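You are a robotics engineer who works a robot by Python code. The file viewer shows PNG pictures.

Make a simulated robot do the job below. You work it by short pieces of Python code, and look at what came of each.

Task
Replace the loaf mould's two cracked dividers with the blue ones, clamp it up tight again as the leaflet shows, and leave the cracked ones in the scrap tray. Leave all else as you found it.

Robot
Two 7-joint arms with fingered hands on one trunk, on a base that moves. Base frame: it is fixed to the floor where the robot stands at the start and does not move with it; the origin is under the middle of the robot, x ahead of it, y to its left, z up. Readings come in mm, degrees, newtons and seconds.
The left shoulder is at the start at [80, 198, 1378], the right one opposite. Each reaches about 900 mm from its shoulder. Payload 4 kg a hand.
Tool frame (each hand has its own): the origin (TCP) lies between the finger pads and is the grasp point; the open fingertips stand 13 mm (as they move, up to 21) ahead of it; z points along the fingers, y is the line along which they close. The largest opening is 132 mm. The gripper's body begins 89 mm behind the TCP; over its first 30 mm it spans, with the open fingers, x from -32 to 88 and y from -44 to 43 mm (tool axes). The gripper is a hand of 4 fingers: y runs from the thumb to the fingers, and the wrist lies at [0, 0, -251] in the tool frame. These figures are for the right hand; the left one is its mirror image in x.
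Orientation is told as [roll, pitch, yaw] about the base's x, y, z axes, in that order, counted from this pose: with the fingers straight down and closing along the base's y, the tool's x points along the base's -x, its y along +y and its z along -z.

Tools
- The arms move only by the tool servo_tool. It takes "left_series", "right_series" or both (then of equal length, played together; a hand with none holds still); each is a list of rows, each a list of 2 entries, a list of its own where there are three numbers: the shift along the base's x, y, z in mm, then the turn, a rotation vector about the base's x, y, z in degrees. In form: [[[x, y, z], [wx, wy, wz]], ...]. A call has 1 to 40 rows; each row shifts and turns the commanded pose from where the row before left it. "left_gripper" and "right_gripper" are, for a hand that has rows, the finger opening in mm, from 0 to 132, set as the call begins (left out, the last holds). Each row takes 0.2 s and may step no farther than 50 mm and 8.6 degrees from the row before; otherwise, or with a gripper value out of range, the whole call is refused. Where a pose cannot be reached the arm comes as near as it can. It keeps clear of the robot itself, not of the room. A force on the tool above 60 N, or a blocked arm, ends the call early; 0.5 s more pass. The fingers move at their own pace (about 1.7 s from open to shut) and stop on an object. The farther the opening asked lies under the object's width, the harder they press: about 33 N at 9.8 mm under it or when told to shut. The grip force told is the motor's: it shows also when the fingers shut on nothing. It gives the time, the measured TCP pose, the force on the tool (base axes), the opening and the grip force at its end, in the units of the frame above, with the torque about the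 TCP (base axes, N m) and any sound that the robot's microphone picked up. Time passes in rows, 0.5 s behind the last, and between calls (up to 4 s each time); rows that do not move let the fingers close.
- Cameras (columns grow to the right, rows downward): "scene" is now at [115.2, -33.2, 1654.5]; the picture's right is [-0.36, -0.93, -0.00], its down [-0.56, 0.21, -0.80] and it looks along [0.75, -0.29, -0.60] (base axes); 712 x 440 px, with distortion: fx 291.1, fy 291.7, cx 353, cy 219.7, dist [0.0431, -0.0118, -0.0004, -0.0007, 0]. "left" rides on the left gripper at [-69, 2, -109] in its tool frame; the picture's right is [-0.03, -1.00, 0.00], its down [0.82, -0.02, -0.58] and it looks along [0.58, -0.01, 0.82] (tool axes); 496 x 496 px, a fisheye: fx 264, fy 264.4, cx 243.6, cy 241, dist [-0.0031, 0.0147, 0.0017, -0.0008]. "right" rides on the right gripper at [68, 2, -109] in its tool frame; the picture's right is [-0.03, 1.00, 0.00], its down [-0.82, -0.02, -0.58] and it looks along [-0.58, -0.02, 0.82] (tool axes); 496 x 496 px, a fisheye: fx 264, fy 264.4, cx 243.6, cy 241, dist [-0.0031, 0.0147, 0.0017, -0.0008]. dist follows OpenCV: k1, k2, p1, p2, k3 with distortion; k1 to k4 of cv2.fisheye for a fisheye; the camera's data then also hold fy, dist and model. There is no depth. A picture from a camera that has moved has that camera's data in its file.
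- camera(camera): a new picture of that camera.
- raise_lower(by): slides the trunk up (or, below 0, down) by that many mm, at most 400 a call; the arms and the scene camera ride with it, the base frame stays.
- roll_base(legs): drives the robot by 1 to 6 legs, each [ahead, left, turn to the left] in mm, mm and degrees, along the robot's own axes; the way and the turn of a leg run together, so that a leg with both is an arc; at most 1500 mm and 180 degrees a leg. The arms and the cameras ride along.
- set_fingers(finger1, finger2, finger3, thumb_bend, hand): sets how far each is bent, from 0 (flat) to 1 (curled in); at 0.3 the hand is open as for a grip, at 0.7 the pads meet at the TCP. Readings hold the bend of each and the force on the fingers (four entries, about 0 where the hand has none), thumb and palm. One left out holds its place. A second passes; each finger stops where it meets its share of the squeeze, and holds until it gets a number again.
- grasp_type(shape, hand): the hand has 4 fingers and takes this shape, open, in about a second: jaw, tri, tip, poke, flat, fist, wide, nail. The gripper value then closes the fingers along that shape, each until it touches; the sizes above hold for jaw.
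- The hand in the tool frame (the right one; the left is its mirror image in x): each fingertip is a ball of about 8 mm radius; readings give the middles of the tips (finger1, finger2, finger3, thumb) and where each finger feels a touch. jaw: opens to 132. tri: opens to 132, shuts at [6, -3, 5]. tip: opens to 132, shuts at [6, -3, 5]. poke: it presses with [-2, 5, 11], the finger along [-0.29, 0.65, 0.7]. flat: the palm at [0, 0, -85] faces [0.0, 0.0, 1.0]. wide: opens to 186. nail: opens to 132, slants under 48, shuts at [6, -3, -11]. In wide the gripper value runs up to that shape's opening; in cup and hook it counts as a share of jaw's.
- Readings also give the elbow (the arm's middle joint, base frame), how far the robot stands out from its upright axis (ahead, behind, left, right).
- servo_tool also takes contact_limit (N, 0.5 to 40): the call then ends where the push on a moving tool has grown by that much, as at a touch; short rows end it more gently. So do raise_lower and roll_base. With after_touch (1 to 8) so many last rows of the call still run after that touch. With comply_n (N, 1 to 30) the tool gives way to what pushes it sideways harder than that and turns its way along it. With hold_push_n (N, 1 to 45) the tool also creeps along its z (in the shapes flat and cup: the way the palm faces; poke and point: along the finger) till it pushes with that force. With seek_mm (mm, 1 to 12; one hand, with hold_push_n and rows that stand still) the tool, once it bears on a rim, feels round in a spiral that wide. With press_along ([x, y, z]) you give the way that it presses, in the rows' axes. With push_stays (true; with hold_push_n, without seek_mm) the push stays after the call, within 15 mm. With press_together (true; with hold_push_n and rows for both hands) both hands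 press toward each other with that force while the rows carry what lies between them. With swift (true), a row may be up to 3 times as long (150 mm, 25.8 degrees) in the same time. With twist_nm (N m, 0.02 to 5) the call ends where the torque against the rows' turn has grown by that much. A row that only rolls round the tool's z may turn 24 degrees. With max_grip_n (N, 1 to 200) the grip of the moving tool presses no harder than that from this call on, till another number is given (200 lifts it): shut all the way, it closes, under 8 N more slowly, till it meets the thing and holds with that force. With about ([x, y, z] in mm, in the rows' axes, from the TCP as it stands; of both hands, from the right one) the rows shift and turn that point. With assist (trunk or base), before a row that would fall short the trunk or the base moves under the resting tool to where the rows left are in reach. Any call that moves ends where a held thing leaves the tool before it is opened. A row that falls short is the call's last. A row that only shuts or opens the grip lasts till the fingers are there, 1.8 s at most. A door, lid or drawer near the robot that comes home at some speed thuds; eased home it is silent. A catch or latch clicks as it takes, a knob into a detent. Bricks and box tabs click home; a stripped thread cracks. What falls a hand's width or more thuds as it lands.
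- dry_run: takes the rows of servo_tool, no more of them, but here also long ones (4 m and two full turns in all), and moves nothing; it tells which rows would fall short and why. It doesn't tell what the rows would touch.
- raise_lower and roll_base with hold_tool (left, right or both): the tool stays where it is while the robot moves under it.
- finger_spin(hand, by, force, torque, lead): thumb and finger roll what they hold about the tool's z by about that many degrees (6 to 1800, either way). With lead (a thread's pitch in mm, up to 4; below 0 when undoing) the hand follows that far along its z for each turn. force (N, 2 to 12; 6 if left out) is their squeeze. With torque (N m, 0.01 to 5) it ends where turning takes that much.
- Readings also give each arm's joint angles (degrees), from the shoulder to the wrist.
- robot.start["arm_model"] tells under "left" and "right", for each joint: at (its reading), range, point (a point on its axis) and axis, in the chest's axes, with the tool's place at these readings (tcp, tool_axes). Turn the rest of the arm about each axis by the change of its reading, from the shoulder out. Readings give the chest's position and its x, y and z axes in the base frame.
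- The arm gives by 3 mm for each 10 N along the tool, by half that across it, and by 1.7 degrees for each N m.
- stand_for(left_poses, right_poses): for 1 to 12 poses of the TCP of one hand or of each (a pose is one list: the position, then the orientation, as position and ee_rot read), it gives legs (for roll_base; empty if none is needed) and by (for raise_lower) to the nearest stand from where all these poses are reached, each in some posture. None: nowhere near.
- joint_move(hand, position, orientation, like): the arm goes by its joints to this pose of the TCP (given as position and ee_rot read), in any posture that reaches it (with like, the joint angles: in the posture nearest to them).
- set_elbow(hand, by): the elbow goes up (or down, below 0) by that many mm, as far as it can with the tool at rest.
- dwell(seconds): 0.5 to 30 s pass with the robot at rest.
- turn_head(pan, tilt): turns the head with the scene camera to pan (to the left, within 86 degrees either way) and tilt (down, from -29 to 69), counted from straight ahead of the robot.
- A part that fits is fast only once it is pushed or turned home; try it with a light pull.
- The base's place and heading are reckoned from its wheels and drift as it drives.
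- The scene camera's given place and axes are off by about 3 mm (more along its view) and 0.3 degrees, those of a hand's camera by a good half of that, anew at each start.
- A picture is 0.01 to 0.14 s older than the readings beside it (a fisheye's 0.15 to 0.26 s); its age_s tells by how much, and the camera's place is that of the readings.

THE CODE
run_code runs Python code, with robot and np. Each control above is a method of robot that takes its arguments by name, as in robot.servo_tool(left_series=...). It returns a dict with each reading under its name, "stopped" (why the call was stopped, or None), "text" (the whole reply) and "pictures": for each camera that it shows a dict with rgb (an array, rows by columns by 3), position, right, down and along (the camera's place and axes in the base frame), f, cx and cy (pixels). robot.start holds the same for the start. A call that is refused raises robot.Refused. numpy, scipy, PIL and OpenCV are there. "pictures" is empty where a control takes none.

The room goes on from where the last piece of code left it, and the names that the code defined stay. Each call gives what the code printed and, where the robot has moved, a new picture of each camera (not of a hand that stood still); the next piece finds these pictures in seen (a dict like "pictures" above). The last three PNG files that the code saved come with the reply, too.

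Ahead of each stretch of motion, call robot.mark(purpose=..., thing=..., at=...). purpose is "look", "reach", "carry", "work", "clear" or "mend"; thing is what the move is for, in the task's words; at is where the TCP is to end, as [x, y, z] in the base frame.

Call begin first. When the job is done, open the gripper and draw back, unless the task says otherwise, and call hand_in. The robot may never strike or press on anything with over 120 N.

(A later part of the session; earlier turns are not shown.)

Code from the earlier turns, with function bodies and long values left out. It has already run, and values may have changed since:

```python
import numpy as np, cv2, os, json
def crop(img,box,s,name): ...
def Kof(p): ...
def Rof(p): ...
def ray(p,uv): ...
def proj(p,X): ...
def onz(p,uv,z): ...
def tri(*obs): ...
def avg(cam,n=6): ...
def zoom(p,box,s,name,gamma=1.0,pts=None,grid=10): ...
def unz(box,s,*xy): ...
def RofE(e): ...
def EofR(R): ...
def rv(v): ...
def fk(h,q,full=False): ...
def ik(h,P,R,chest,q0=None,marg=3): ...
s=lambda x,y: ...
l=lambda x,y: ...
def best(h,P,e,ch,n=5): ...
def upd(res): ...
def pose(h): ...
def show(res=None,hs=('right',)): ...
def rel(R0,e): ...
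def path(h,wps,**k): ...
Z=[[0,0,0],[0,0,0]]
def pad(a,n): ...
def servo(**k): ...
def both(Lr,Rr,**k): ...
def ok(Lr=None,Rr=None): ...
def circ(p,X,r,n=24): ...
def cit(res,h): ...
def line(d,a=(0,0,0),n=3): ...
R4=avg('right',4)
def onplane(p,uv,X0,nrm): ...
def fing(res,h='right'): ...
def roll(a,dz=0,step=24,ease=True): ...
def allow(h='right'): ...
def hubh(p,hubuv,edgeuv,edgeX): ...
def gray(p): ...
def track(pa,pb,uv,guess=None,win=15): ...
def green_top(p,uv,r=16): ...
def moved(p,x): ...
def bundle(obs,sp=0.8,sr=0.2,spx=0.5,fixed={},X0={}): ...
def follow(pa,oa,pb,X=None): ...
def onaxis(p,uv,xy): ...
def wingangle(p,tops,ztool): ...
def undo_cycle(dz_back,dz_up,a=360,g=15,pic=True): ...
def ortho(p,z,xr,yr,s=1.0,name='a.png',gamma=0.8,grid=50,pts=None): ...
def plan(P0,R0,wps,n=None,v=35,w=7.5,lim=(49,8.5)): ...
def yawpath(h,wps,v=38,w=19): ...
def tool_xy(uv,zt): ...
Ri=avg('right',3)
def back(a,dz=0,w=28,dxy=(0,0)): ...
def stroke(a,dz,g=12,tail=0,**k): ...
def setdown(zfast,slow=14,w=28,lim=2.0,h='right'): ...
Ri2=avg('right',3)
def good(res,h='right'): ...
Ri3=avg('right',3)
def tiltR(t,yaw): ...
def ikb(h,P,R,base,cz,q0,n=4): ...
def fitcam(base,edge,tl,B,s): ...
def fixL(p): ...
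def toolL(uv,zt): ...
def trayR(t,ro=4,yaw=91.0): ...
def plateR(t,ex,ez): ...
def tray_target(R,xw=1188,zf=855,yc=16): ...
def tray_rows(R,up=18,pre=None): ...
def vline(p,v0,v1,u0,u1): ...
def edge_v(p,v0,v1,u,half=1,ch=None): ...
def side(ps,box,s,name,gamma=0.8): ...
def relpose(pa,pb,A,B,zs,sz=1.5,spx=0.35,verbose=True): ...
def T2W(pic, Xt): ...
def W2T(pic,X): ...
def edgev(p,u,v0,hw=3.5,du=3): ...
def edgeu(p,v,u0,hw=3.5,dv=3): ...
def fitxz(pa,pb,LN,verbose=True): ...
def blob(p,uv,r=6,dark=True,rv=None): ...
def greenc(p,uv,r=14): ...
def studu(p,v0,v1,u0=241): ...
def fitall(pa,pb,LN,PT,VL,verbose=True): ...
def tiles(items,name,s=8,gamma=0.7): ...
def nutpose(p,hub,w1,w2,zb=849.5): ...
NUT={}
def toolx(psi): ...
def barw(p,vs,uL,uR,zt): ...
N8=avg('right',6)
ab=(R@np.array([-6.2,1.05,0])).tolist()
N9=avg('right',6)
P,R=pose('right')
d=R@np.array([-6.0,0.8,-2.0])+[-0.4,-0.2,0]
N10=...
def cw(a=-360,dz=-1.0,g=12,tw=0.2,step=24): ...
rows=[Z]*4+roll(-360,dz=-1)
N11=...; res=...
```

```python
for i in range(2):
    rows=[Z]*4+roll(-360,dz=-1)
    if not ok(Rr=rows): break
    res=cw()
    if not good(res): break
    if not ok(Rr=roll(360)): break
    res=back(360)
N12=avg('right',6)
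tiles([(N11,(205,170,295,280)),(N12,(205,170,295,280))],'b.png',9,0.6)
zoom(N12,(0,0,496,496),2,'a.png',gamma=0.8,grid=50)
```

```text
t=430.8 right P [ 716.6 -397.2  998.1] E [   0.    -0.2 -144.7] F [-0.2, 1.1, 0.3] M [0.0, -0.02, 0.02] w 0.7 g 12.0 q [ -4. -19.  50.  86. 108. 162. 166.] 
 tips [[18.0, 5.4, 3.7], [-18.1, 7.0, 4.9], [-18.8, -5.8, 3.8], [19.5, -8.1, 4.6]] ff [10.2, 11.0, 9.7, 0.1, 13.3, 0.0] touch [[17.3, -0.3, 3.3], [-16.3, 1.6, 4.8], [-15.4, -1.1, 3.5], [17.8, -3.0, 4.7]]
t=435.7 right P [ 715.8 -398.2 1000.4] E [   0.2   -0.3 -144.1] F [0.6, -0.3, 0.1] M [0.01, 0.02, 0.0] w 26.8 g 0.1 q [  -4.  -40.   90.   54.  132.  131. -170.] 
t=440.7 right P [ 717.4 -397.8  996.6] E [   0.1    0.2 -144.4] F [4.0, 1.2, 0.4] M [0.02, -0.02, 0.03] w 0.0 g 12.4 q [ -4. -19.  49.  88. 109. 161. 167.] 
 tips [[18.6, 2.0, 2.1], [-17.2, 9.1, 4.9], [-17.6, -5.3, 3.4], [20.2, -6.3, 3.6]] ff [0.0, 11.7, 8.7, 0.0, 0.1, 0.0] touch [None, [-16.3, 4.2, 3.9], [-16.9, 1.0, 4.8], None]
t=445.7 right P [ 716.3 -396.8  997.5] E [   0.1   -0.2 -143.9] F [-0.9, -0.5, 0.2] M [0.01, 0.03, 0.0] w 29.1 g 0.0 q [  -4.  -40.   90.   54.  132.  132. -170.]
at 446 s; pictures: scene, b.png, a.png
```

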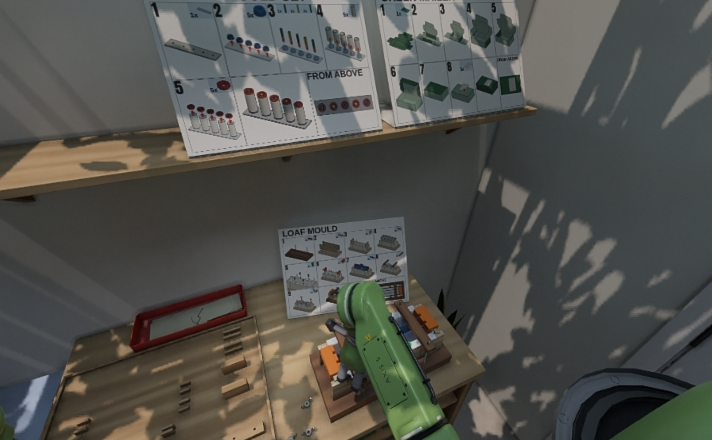

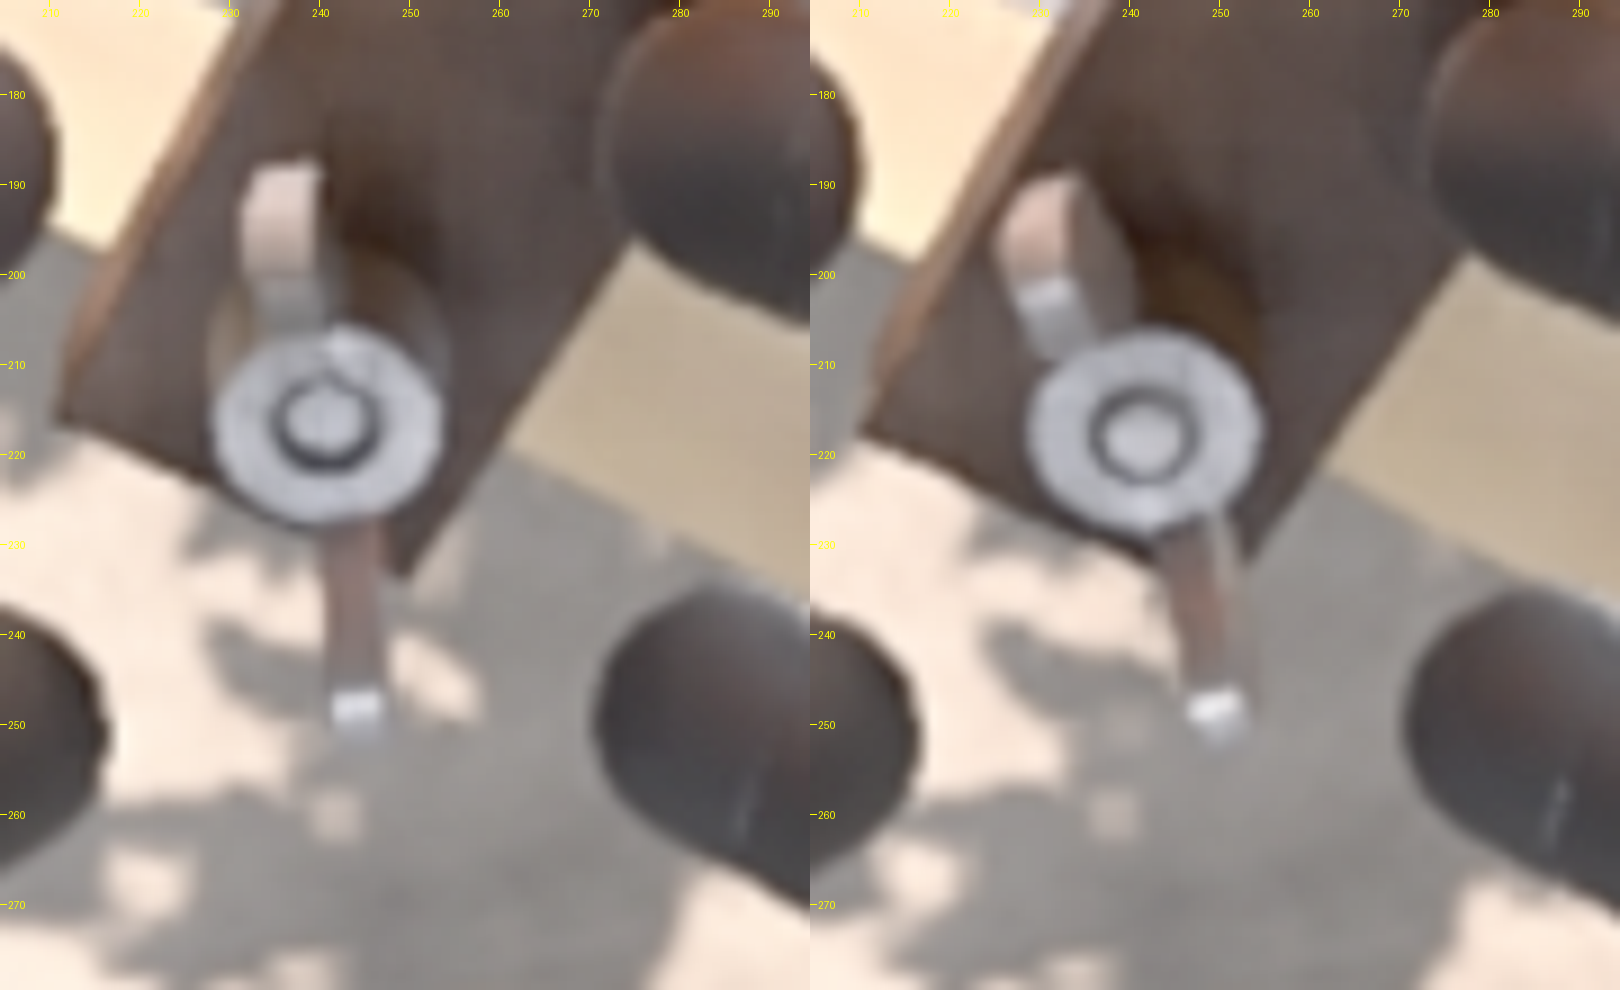

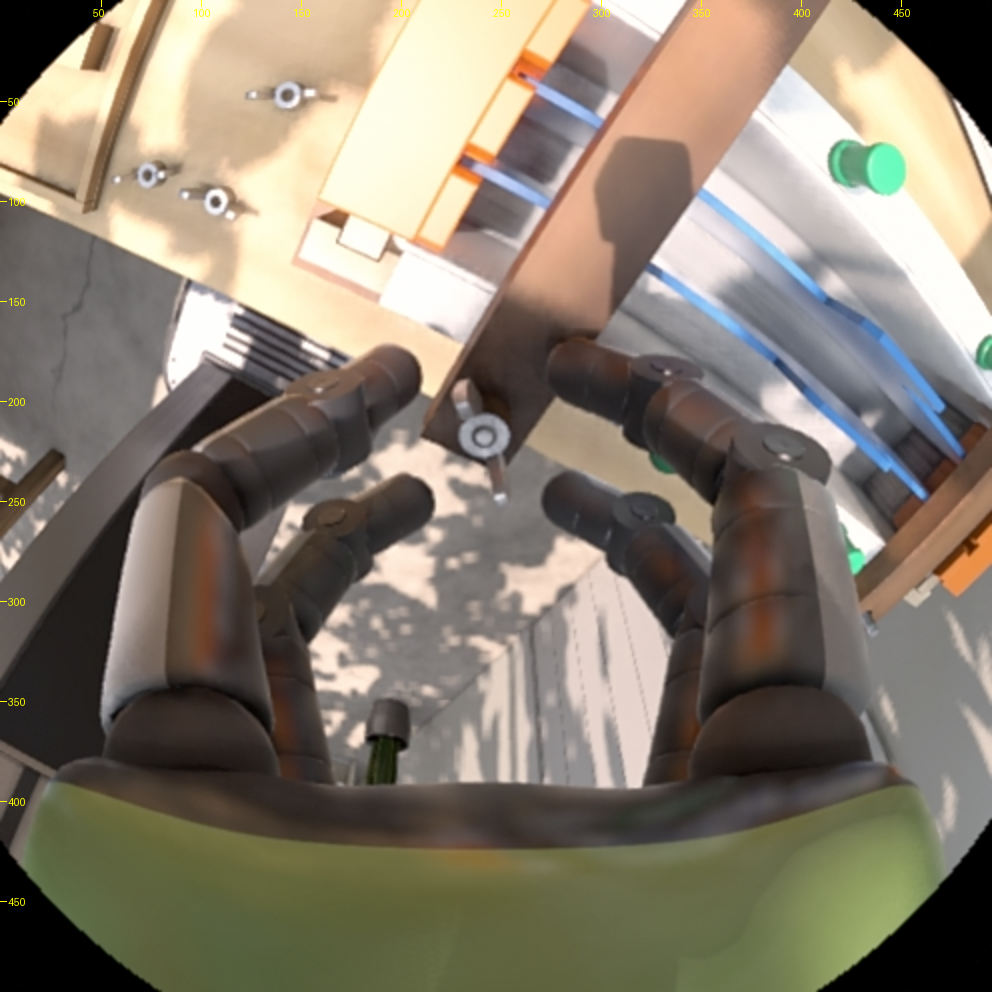

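```python
def wingang(p,near,far,zt=-2):
    a=tool_xy(near,zt); b=tool_xy(far,zt); d=a-b; return -np.degrees(np.arctan2(d[1],d[0])),(a+b)/2
print(wingang(N12,(231.3,202),(249.5,248.2)),tool_xy((241.6,217.4),7.7))
P,R=pose('right')
rows=roll(-162,dz=2.5)
res=servo(right_series=rows); show(); print(allow())
N13=avg('right',4)
res=servo(right_series=[Z]*4+roll(-196,dz=-0.5,step=9),right_gripper=0,max_grip_n=15,twist_nm=0.2); show(); fing(res); print(res['text'][-300:])
N14=avg('right',6)
tiles([(N13,(205,170,295,280)),(N14,(205,170,295,280))],'b.png',9,0.6)
```

```text
(np.float64(16.674899564451405), array([ 1.57, -0.75, -2.  ])) [ 0.87 -0.5   7.7 ]
t=447.5 right P [ 715.9 -396.4 1000.5] E [-0.2 -0.2 53.6] F [-0.1, 0.4, -0.1] M [-0.02, 0.03, 0.0] w 29.1 g 0.0 q [ -4. -29.  69.  74. 118. 150. -22.] 
[200.0, -160.0]
t=454.2 right P [ 716.8 -395.8  998.5] E [   0.    -0.4 -142.3] F [-0.2, 3.8, 0.6] M [0.0, 0.03, 0.07] w 0.0 g 14.6 q [ -4. -17.  46.  89. 105. 165. 161.] 
 tips [[17.9, 7.0, 5.2], [-17.5, 7.1, 3.7], [-18.6, -6.9, 4.2], [17.7, -4.5, 4.9]] ff [12.7, 12.1, 12.9, 0.0, 16.6, 0.0] touch [[16.1, 2.1, 3.9], [-17.8, 1.9, 3.6], [-18.1, -1.8, 4.2], [15.6, -0.2, 4.5]]
: [10.0, -360.0]
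trunk travel left (down, up): [-826.0, 14.0]
robot x, y, heading: [285.4, -225.3, -0.1]
stands out: [513.0, 275.0, 429.0, 275.0]
chest position: [287.9, -221.5, 1428.2]
chest axes: [[1.0, -0.0006, -0.0018], [0.0006, 1.0, -0.0009], [0.0018, 0.0009, 1.0]]
head pan, tilt: [-21.1, 36.4]
at 454 s; pictures: scene, right, b.png
```

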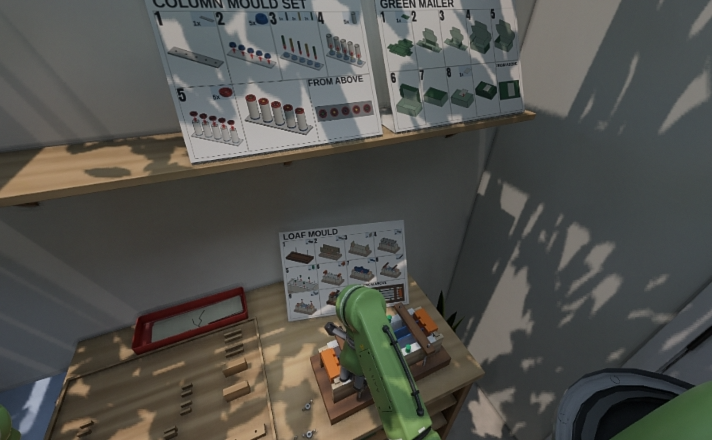

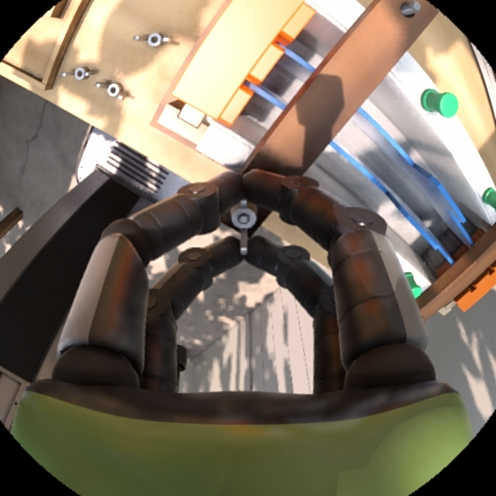

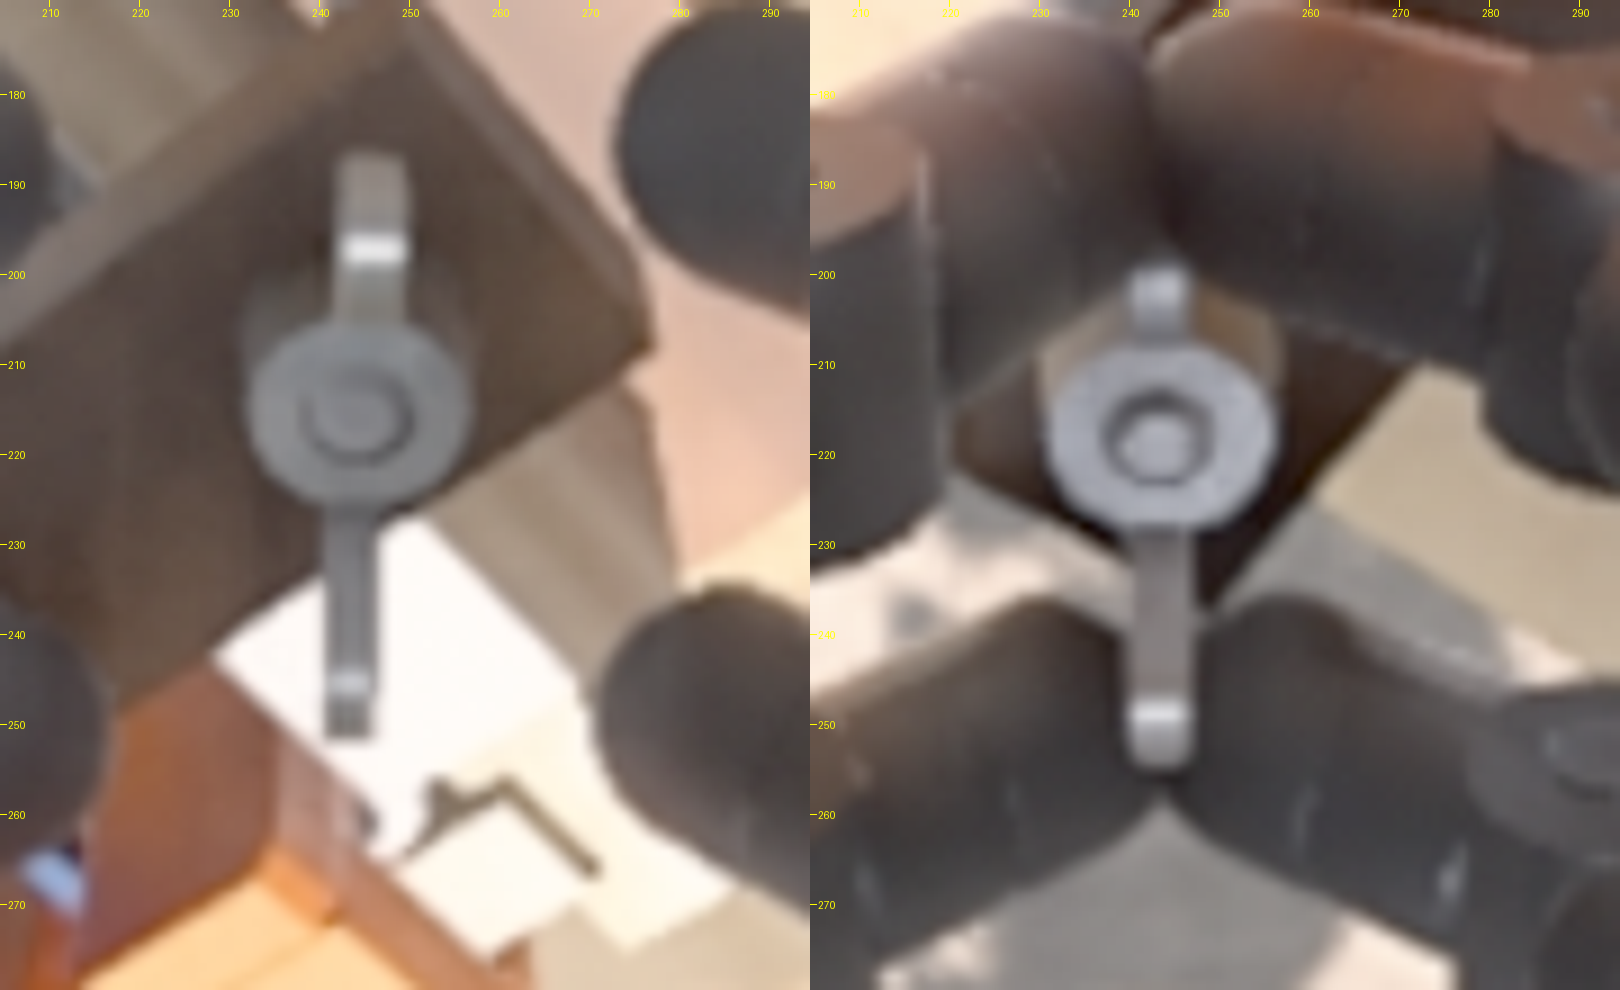

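```python
res=back(180)
res=servo(right_series=[Z]*4+roll(-174,dz=-0.3,step=6),right_gripper=0,max_grip_n=15,twist_nm=0.2); show(); fing(res)
N15=avg('right',6)
tiles([(N14,(205,170,295,280)),(N15,(205,170,295,280))],'b.png',9,0.6)
```

```text
t=457.6 right P [ 716.6 -397.1 1000.5] E [ 0.2  0.1 38. ] F [-0.3, -0.4, -0.7] M [0.02, 0.02, 0.01] w 27.2 g 0.1 q [ -4. -34.  77.  65. 127. 139.   3.] 
t=465.5 right P [ 718.1 -394.3  998.7] E [  -0.3   -0.1 -135.9] F [0.7, 4.3, -0.2] M [0.0, 0.03, 0.03] w 0.0 g 14.4 q [ -4. -17.  46.  89. 105. 165. 154.] 
 tips [[17.9, 5.4, 4.8], [-17.8, 6.9, 4.8], [-17.2, -5.6, 4.6], [19.4, -5.1, 5.3]] ff [12.9, 13.7, 14.0, 0.1, 15.0, 0.0] touch [[14.1, 2.0, 4.6], [-18.2, 1.9, 5.1], [-17.9, -0.6, 4.7], [15.0, -0.8, 5.3]]
at 466 s; pictures: scene, right, b.png
```

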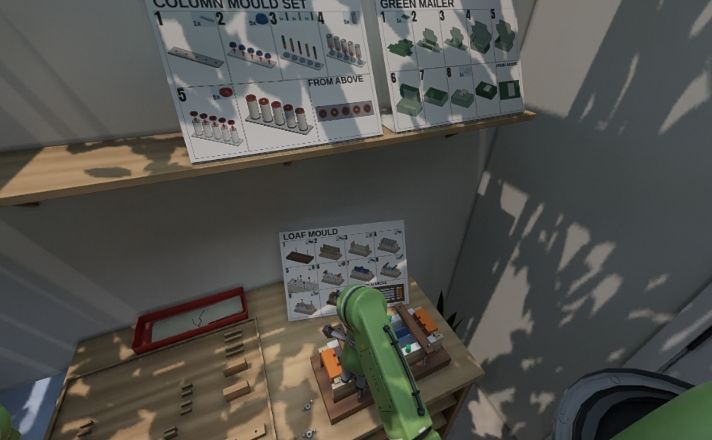

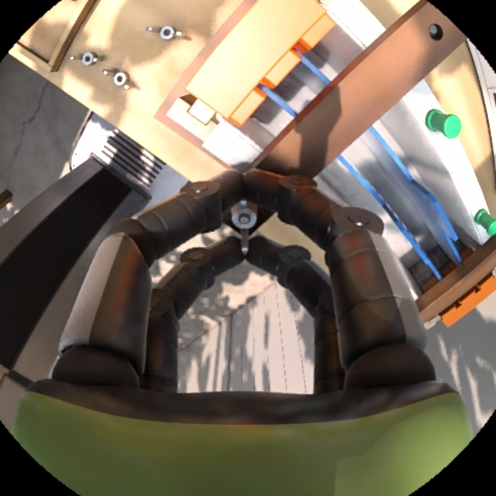

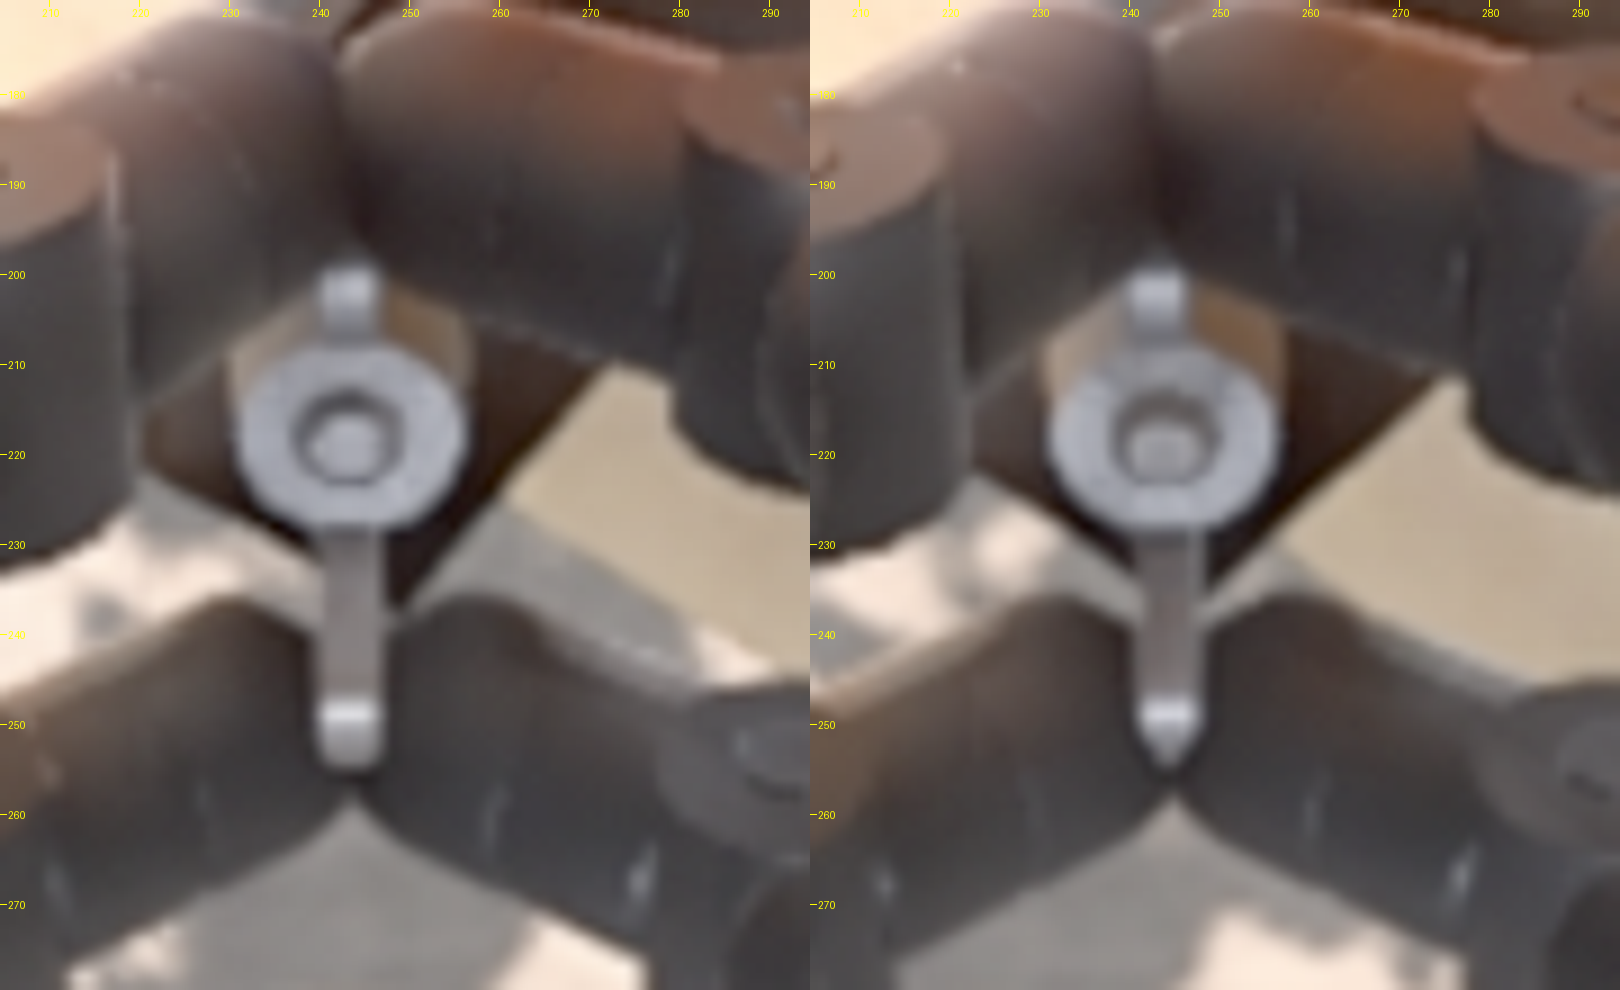

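```python
tiles([(N10,(350,0,450,70)),(N14,(360,0,460,70))],'a.png',9,0.7)
zoom(N15,(380,0,480,80),10,'b.png',gamma=0.7)
Se=avg('scene',6)
zoom(Se,(300,290,460,420),7,'c.png',gamma=0.7)
```

```text
at 470 s; pictures: a.png, b.png, c.png
```

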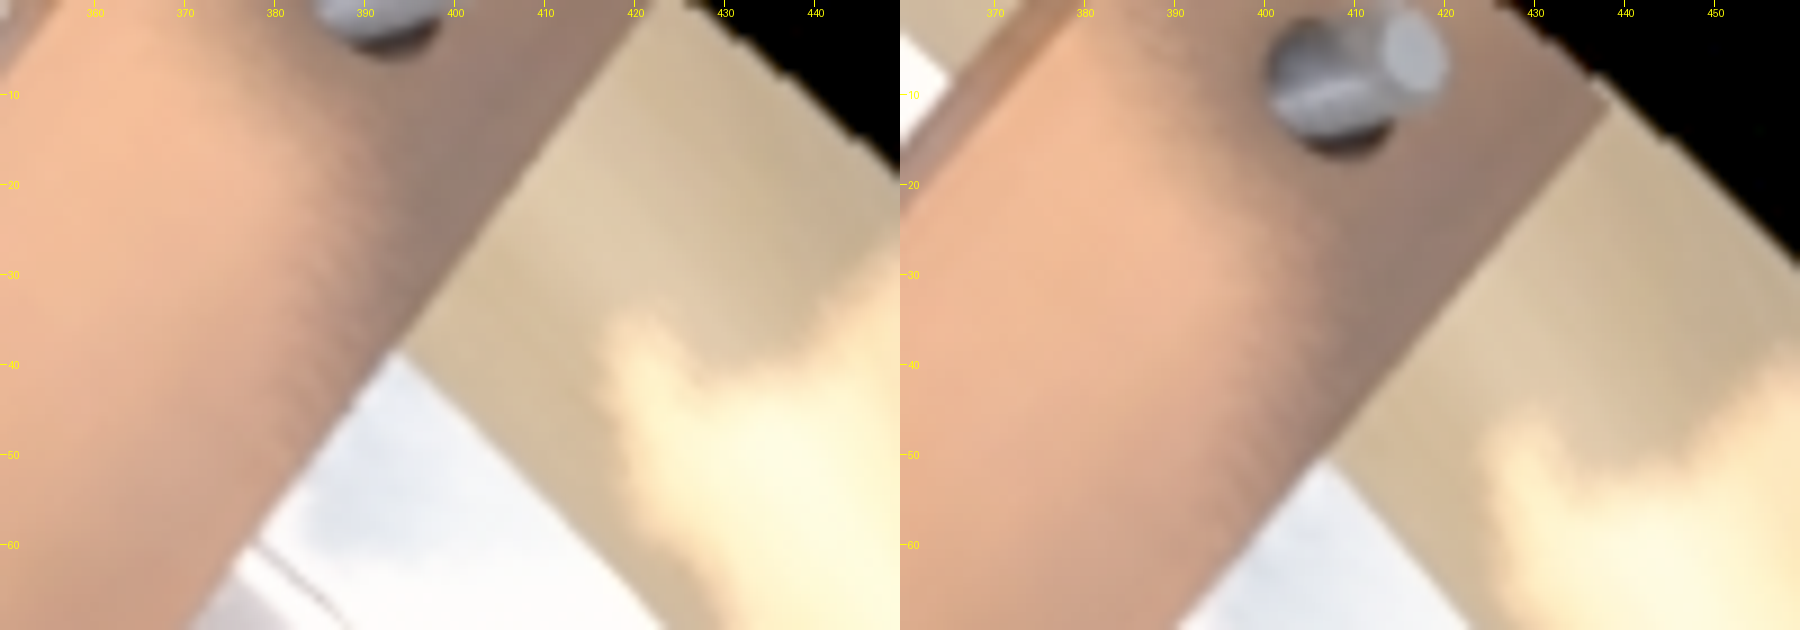

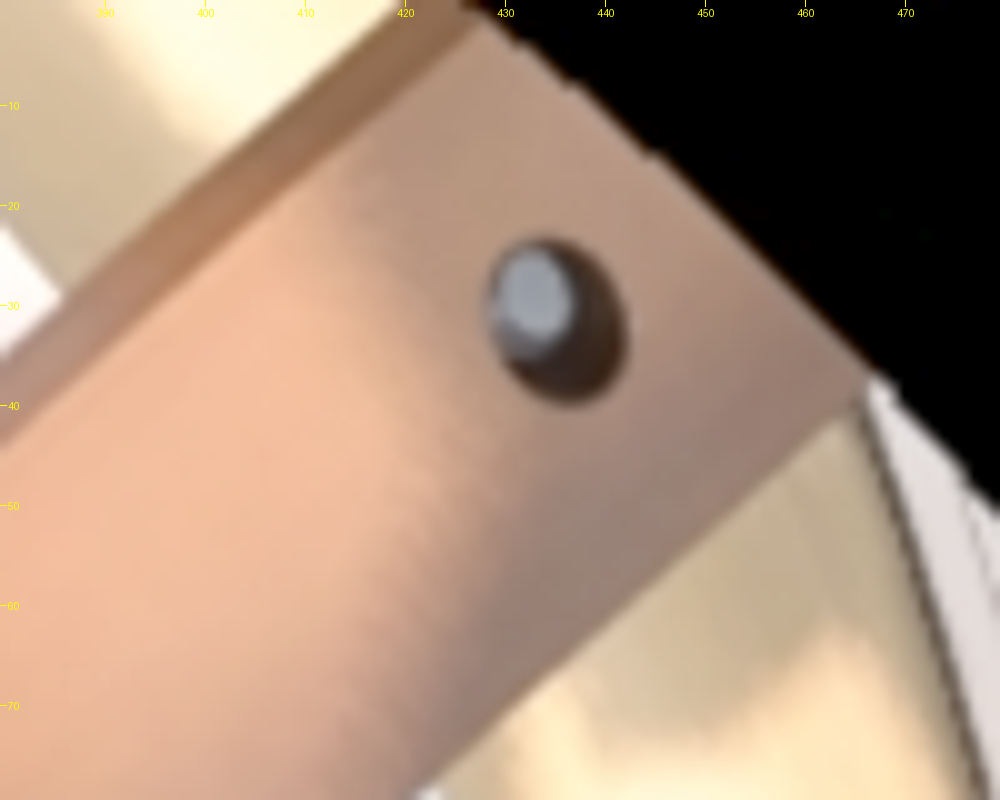

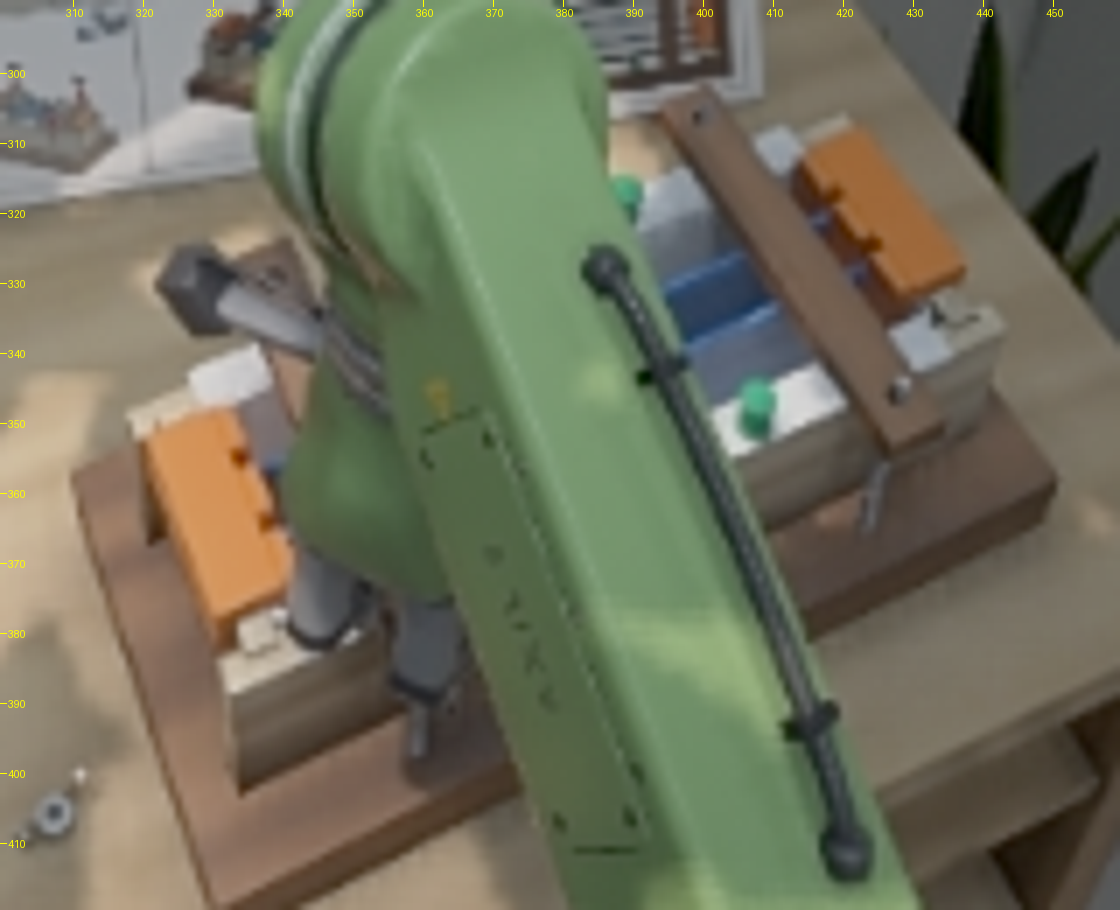

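```python
def protrude(p,hole,tip):
    T=onz(p,[tip],990)[0]; o=np.array(p['position']); d=ray(p,[hole])[0]
    t=((T-o)[:2]@d[:2])/(d[:2]@d[:2]); X=o+t*d; return T,X,990-X[2]
print(protrude(N14,(407.7,8.8),(416.6,5.5)))
print(protrude(N15,(435.2,31.6),(433,28.8)))
```

```text
(array([ 853.8 , -389.13,  990.  ]), array([ 853.66, -389.47,  981.99]), np.float64(8.008647267875972))
(array([ 854.03, -387.26,  990.  ]), array([ 853.4 , -388.6 ,  991.19]), np.float64(-1.185239622106451))
at 470 s; pictures: none, as the robot has not moved
```

```python
rows=roll(215,dz=0.6,step=14)
if ok(Rr=rows):
    robot.mark(purpose='mend',thing='wing nut',at=[717,-396,999])
    res=servo(right_series=rows+[Z],twist_nm=0.3); show(); fing(res)
    N16=avg('right',6)
    zoom(N16,(0,0,496,496),2,'a.png',gamma=0.8,grid=50)
    Sf=avg('scene',6)
    side([Se,Sf],(300,290,400,390),8,'c.png',gamma=0.7)
```

```text
t=474.2 right P [ 717.4 -399.4  999. ] E [-0.1  0.  78.7] F [0.6, -4.7, -0.1] M [0.06, -0.04, -0.01] w 0.0 g 14.9 q [ -4. -36.  82.  61. 130. 134. -35.] 
 tips [[17.9, 5.4, 4.8], [-18.1, 6.9, 4.0], [-18.0, -7.2, 4.8], [18.4, -1.3, 4.1]] ff [0.1, 14.0, 15.5, 0.0, 0.1, 0.0] touch [None, [-18.5, 1.7, 4.2], [-19.4, -1.6, 5.3], None]
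at 474 s; pictures: scene, right, a.png, c.png
```

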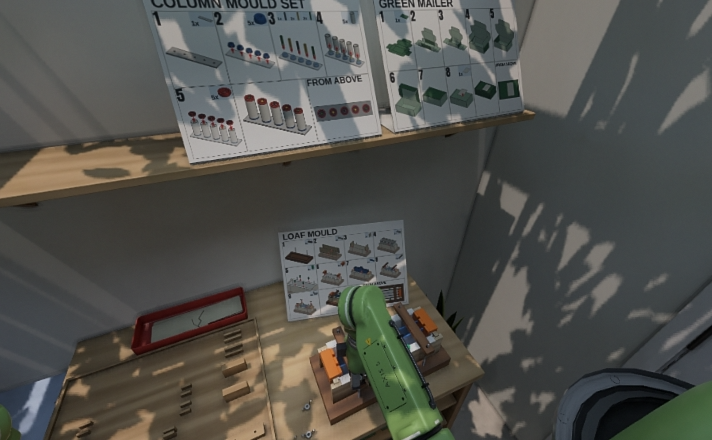

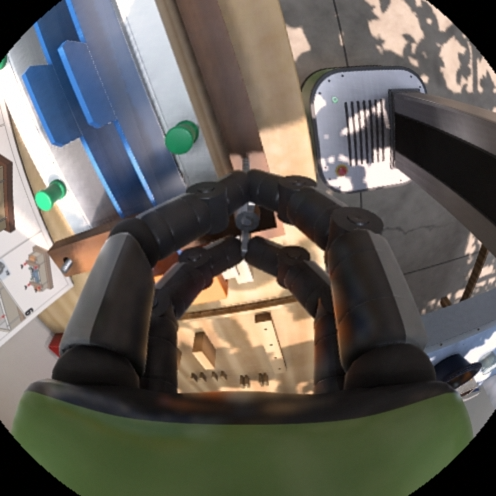

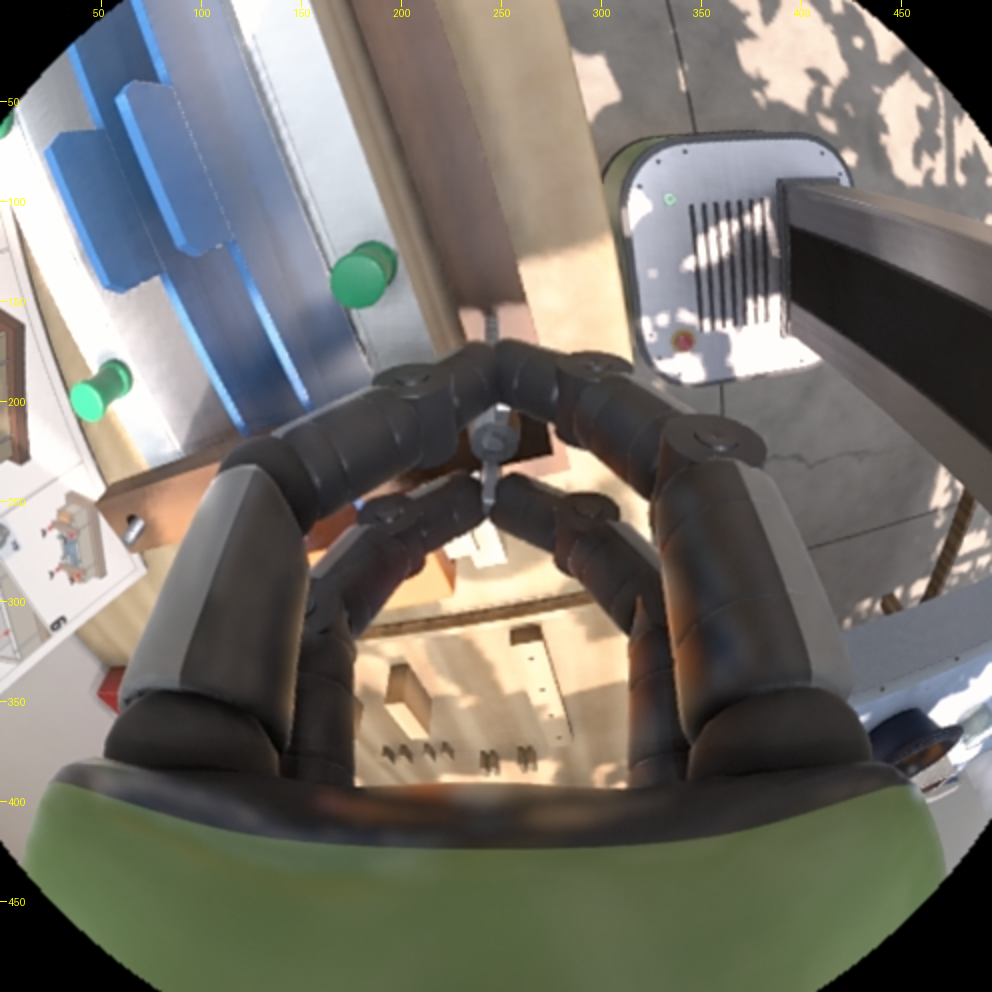

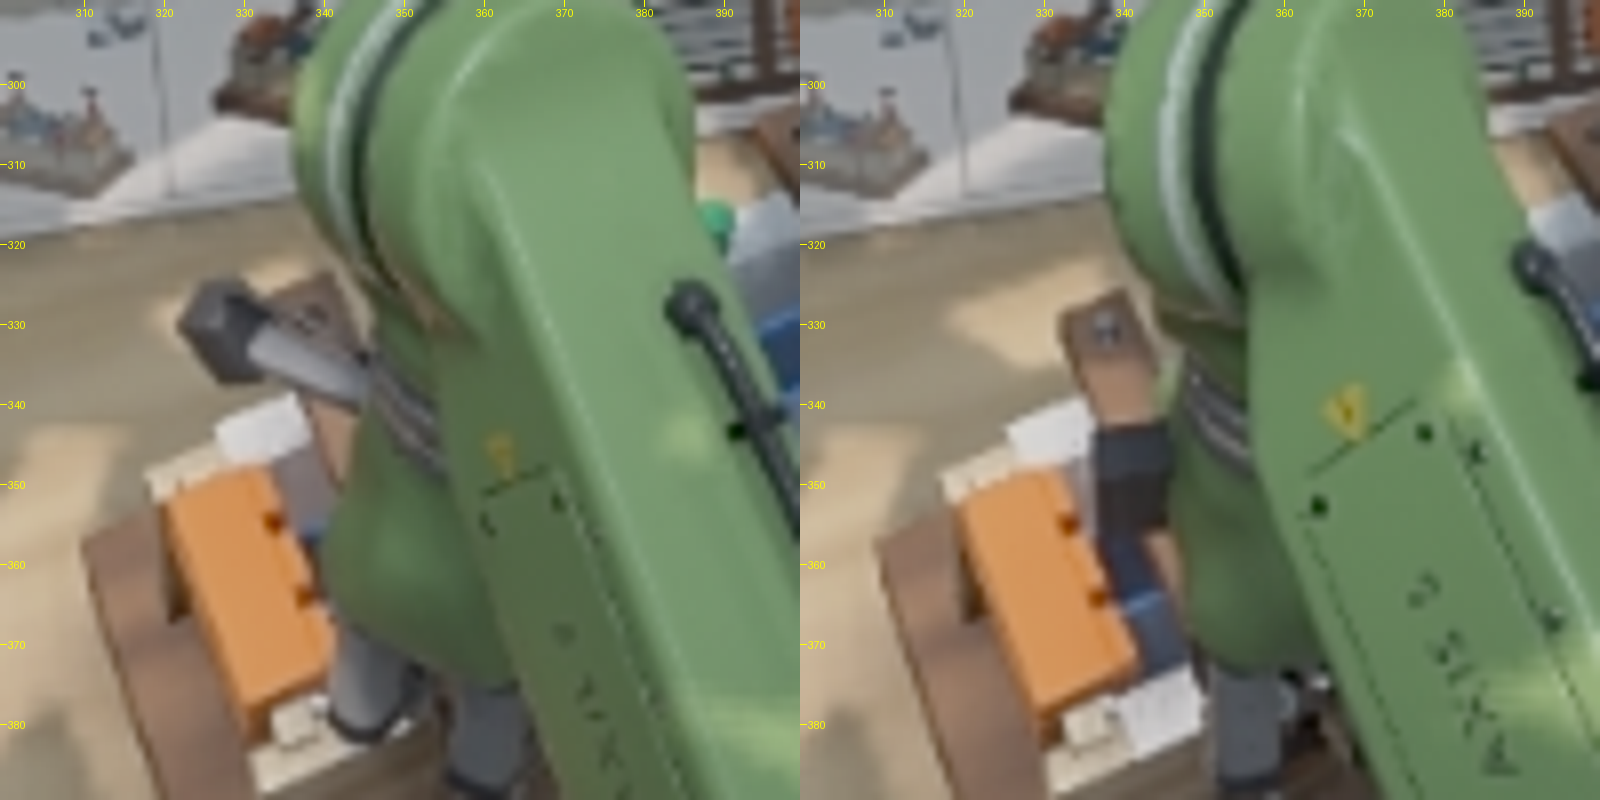

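```python
tiles([(N16,(45,240,95,285)),(N16,(220,190,275,265))],'a.png',14,0.7)
```

```text
at 474 s; pictures: a.png
```

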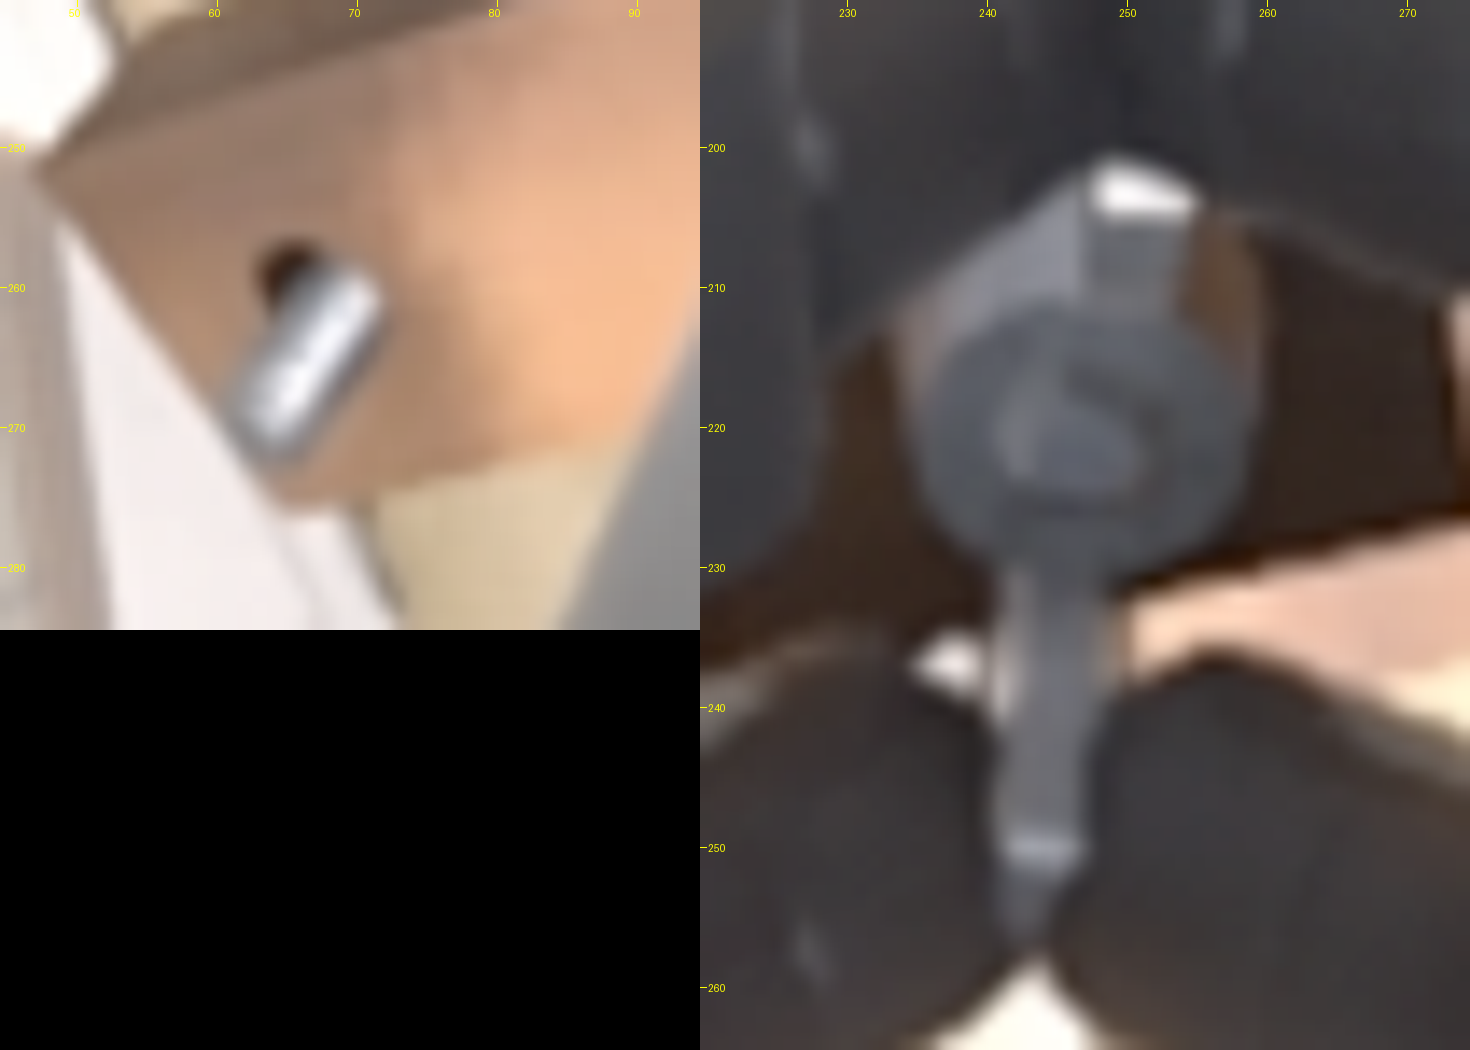

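```python
WING={'FL':71}
def goto_nut(k,psi,via,w=16,open_rows=1):
    P,R=pose('right'); y0=EofR(R)[2]
    tg=NUT[k][0]+5.7*toolx(psi); tg[2]=888
    return tg
P,R=pose('right'); psi=91.2; da=psi-EofR(R)[2]
tg=NUT['c'][0]+5.7*toolx(psi); tg[2]=888
rows=[Z,Z]+yawpath('right',[(P+[0,0,24],0),((706,-335,1030),0.5*da),((694,-266,975),da),(tg+[0,0,30],da),(tg,da)],v=40,w=15)
print(len(rows),tg)
if ok(Rr=rows):
    robot.mark(purpose='reach',thing='second wing nut',at=[float(tg[0]),float(tg[1]),867])
    res=servo(right_series=rows+[Z],right_gripper=18,swift=True); show(); print(allow())
    N17=avg('right',6)
    zoom(N17,(0,0,496,496),2,'a.png',gamma=0.8,grid=50)
    zoom(N17,(205,160,285,260),9,'b.png',gamma=0.7)
```

```text
11 [ 693.63 -262.4   888.  ]
t=478.7 right P [ 693.7 -259.6  889.9] E [ 0.2  0.3 91.1] F [0.0, -0.1, 0.3] M [0.01, 0.01, 0.0] w 18.3 g 0.0 q [-26. -24.  58.  60. 141. 116. -14.] 
[190.0, -160.0]
at 479 s; pictures: scene, right, a.png, b.png
```

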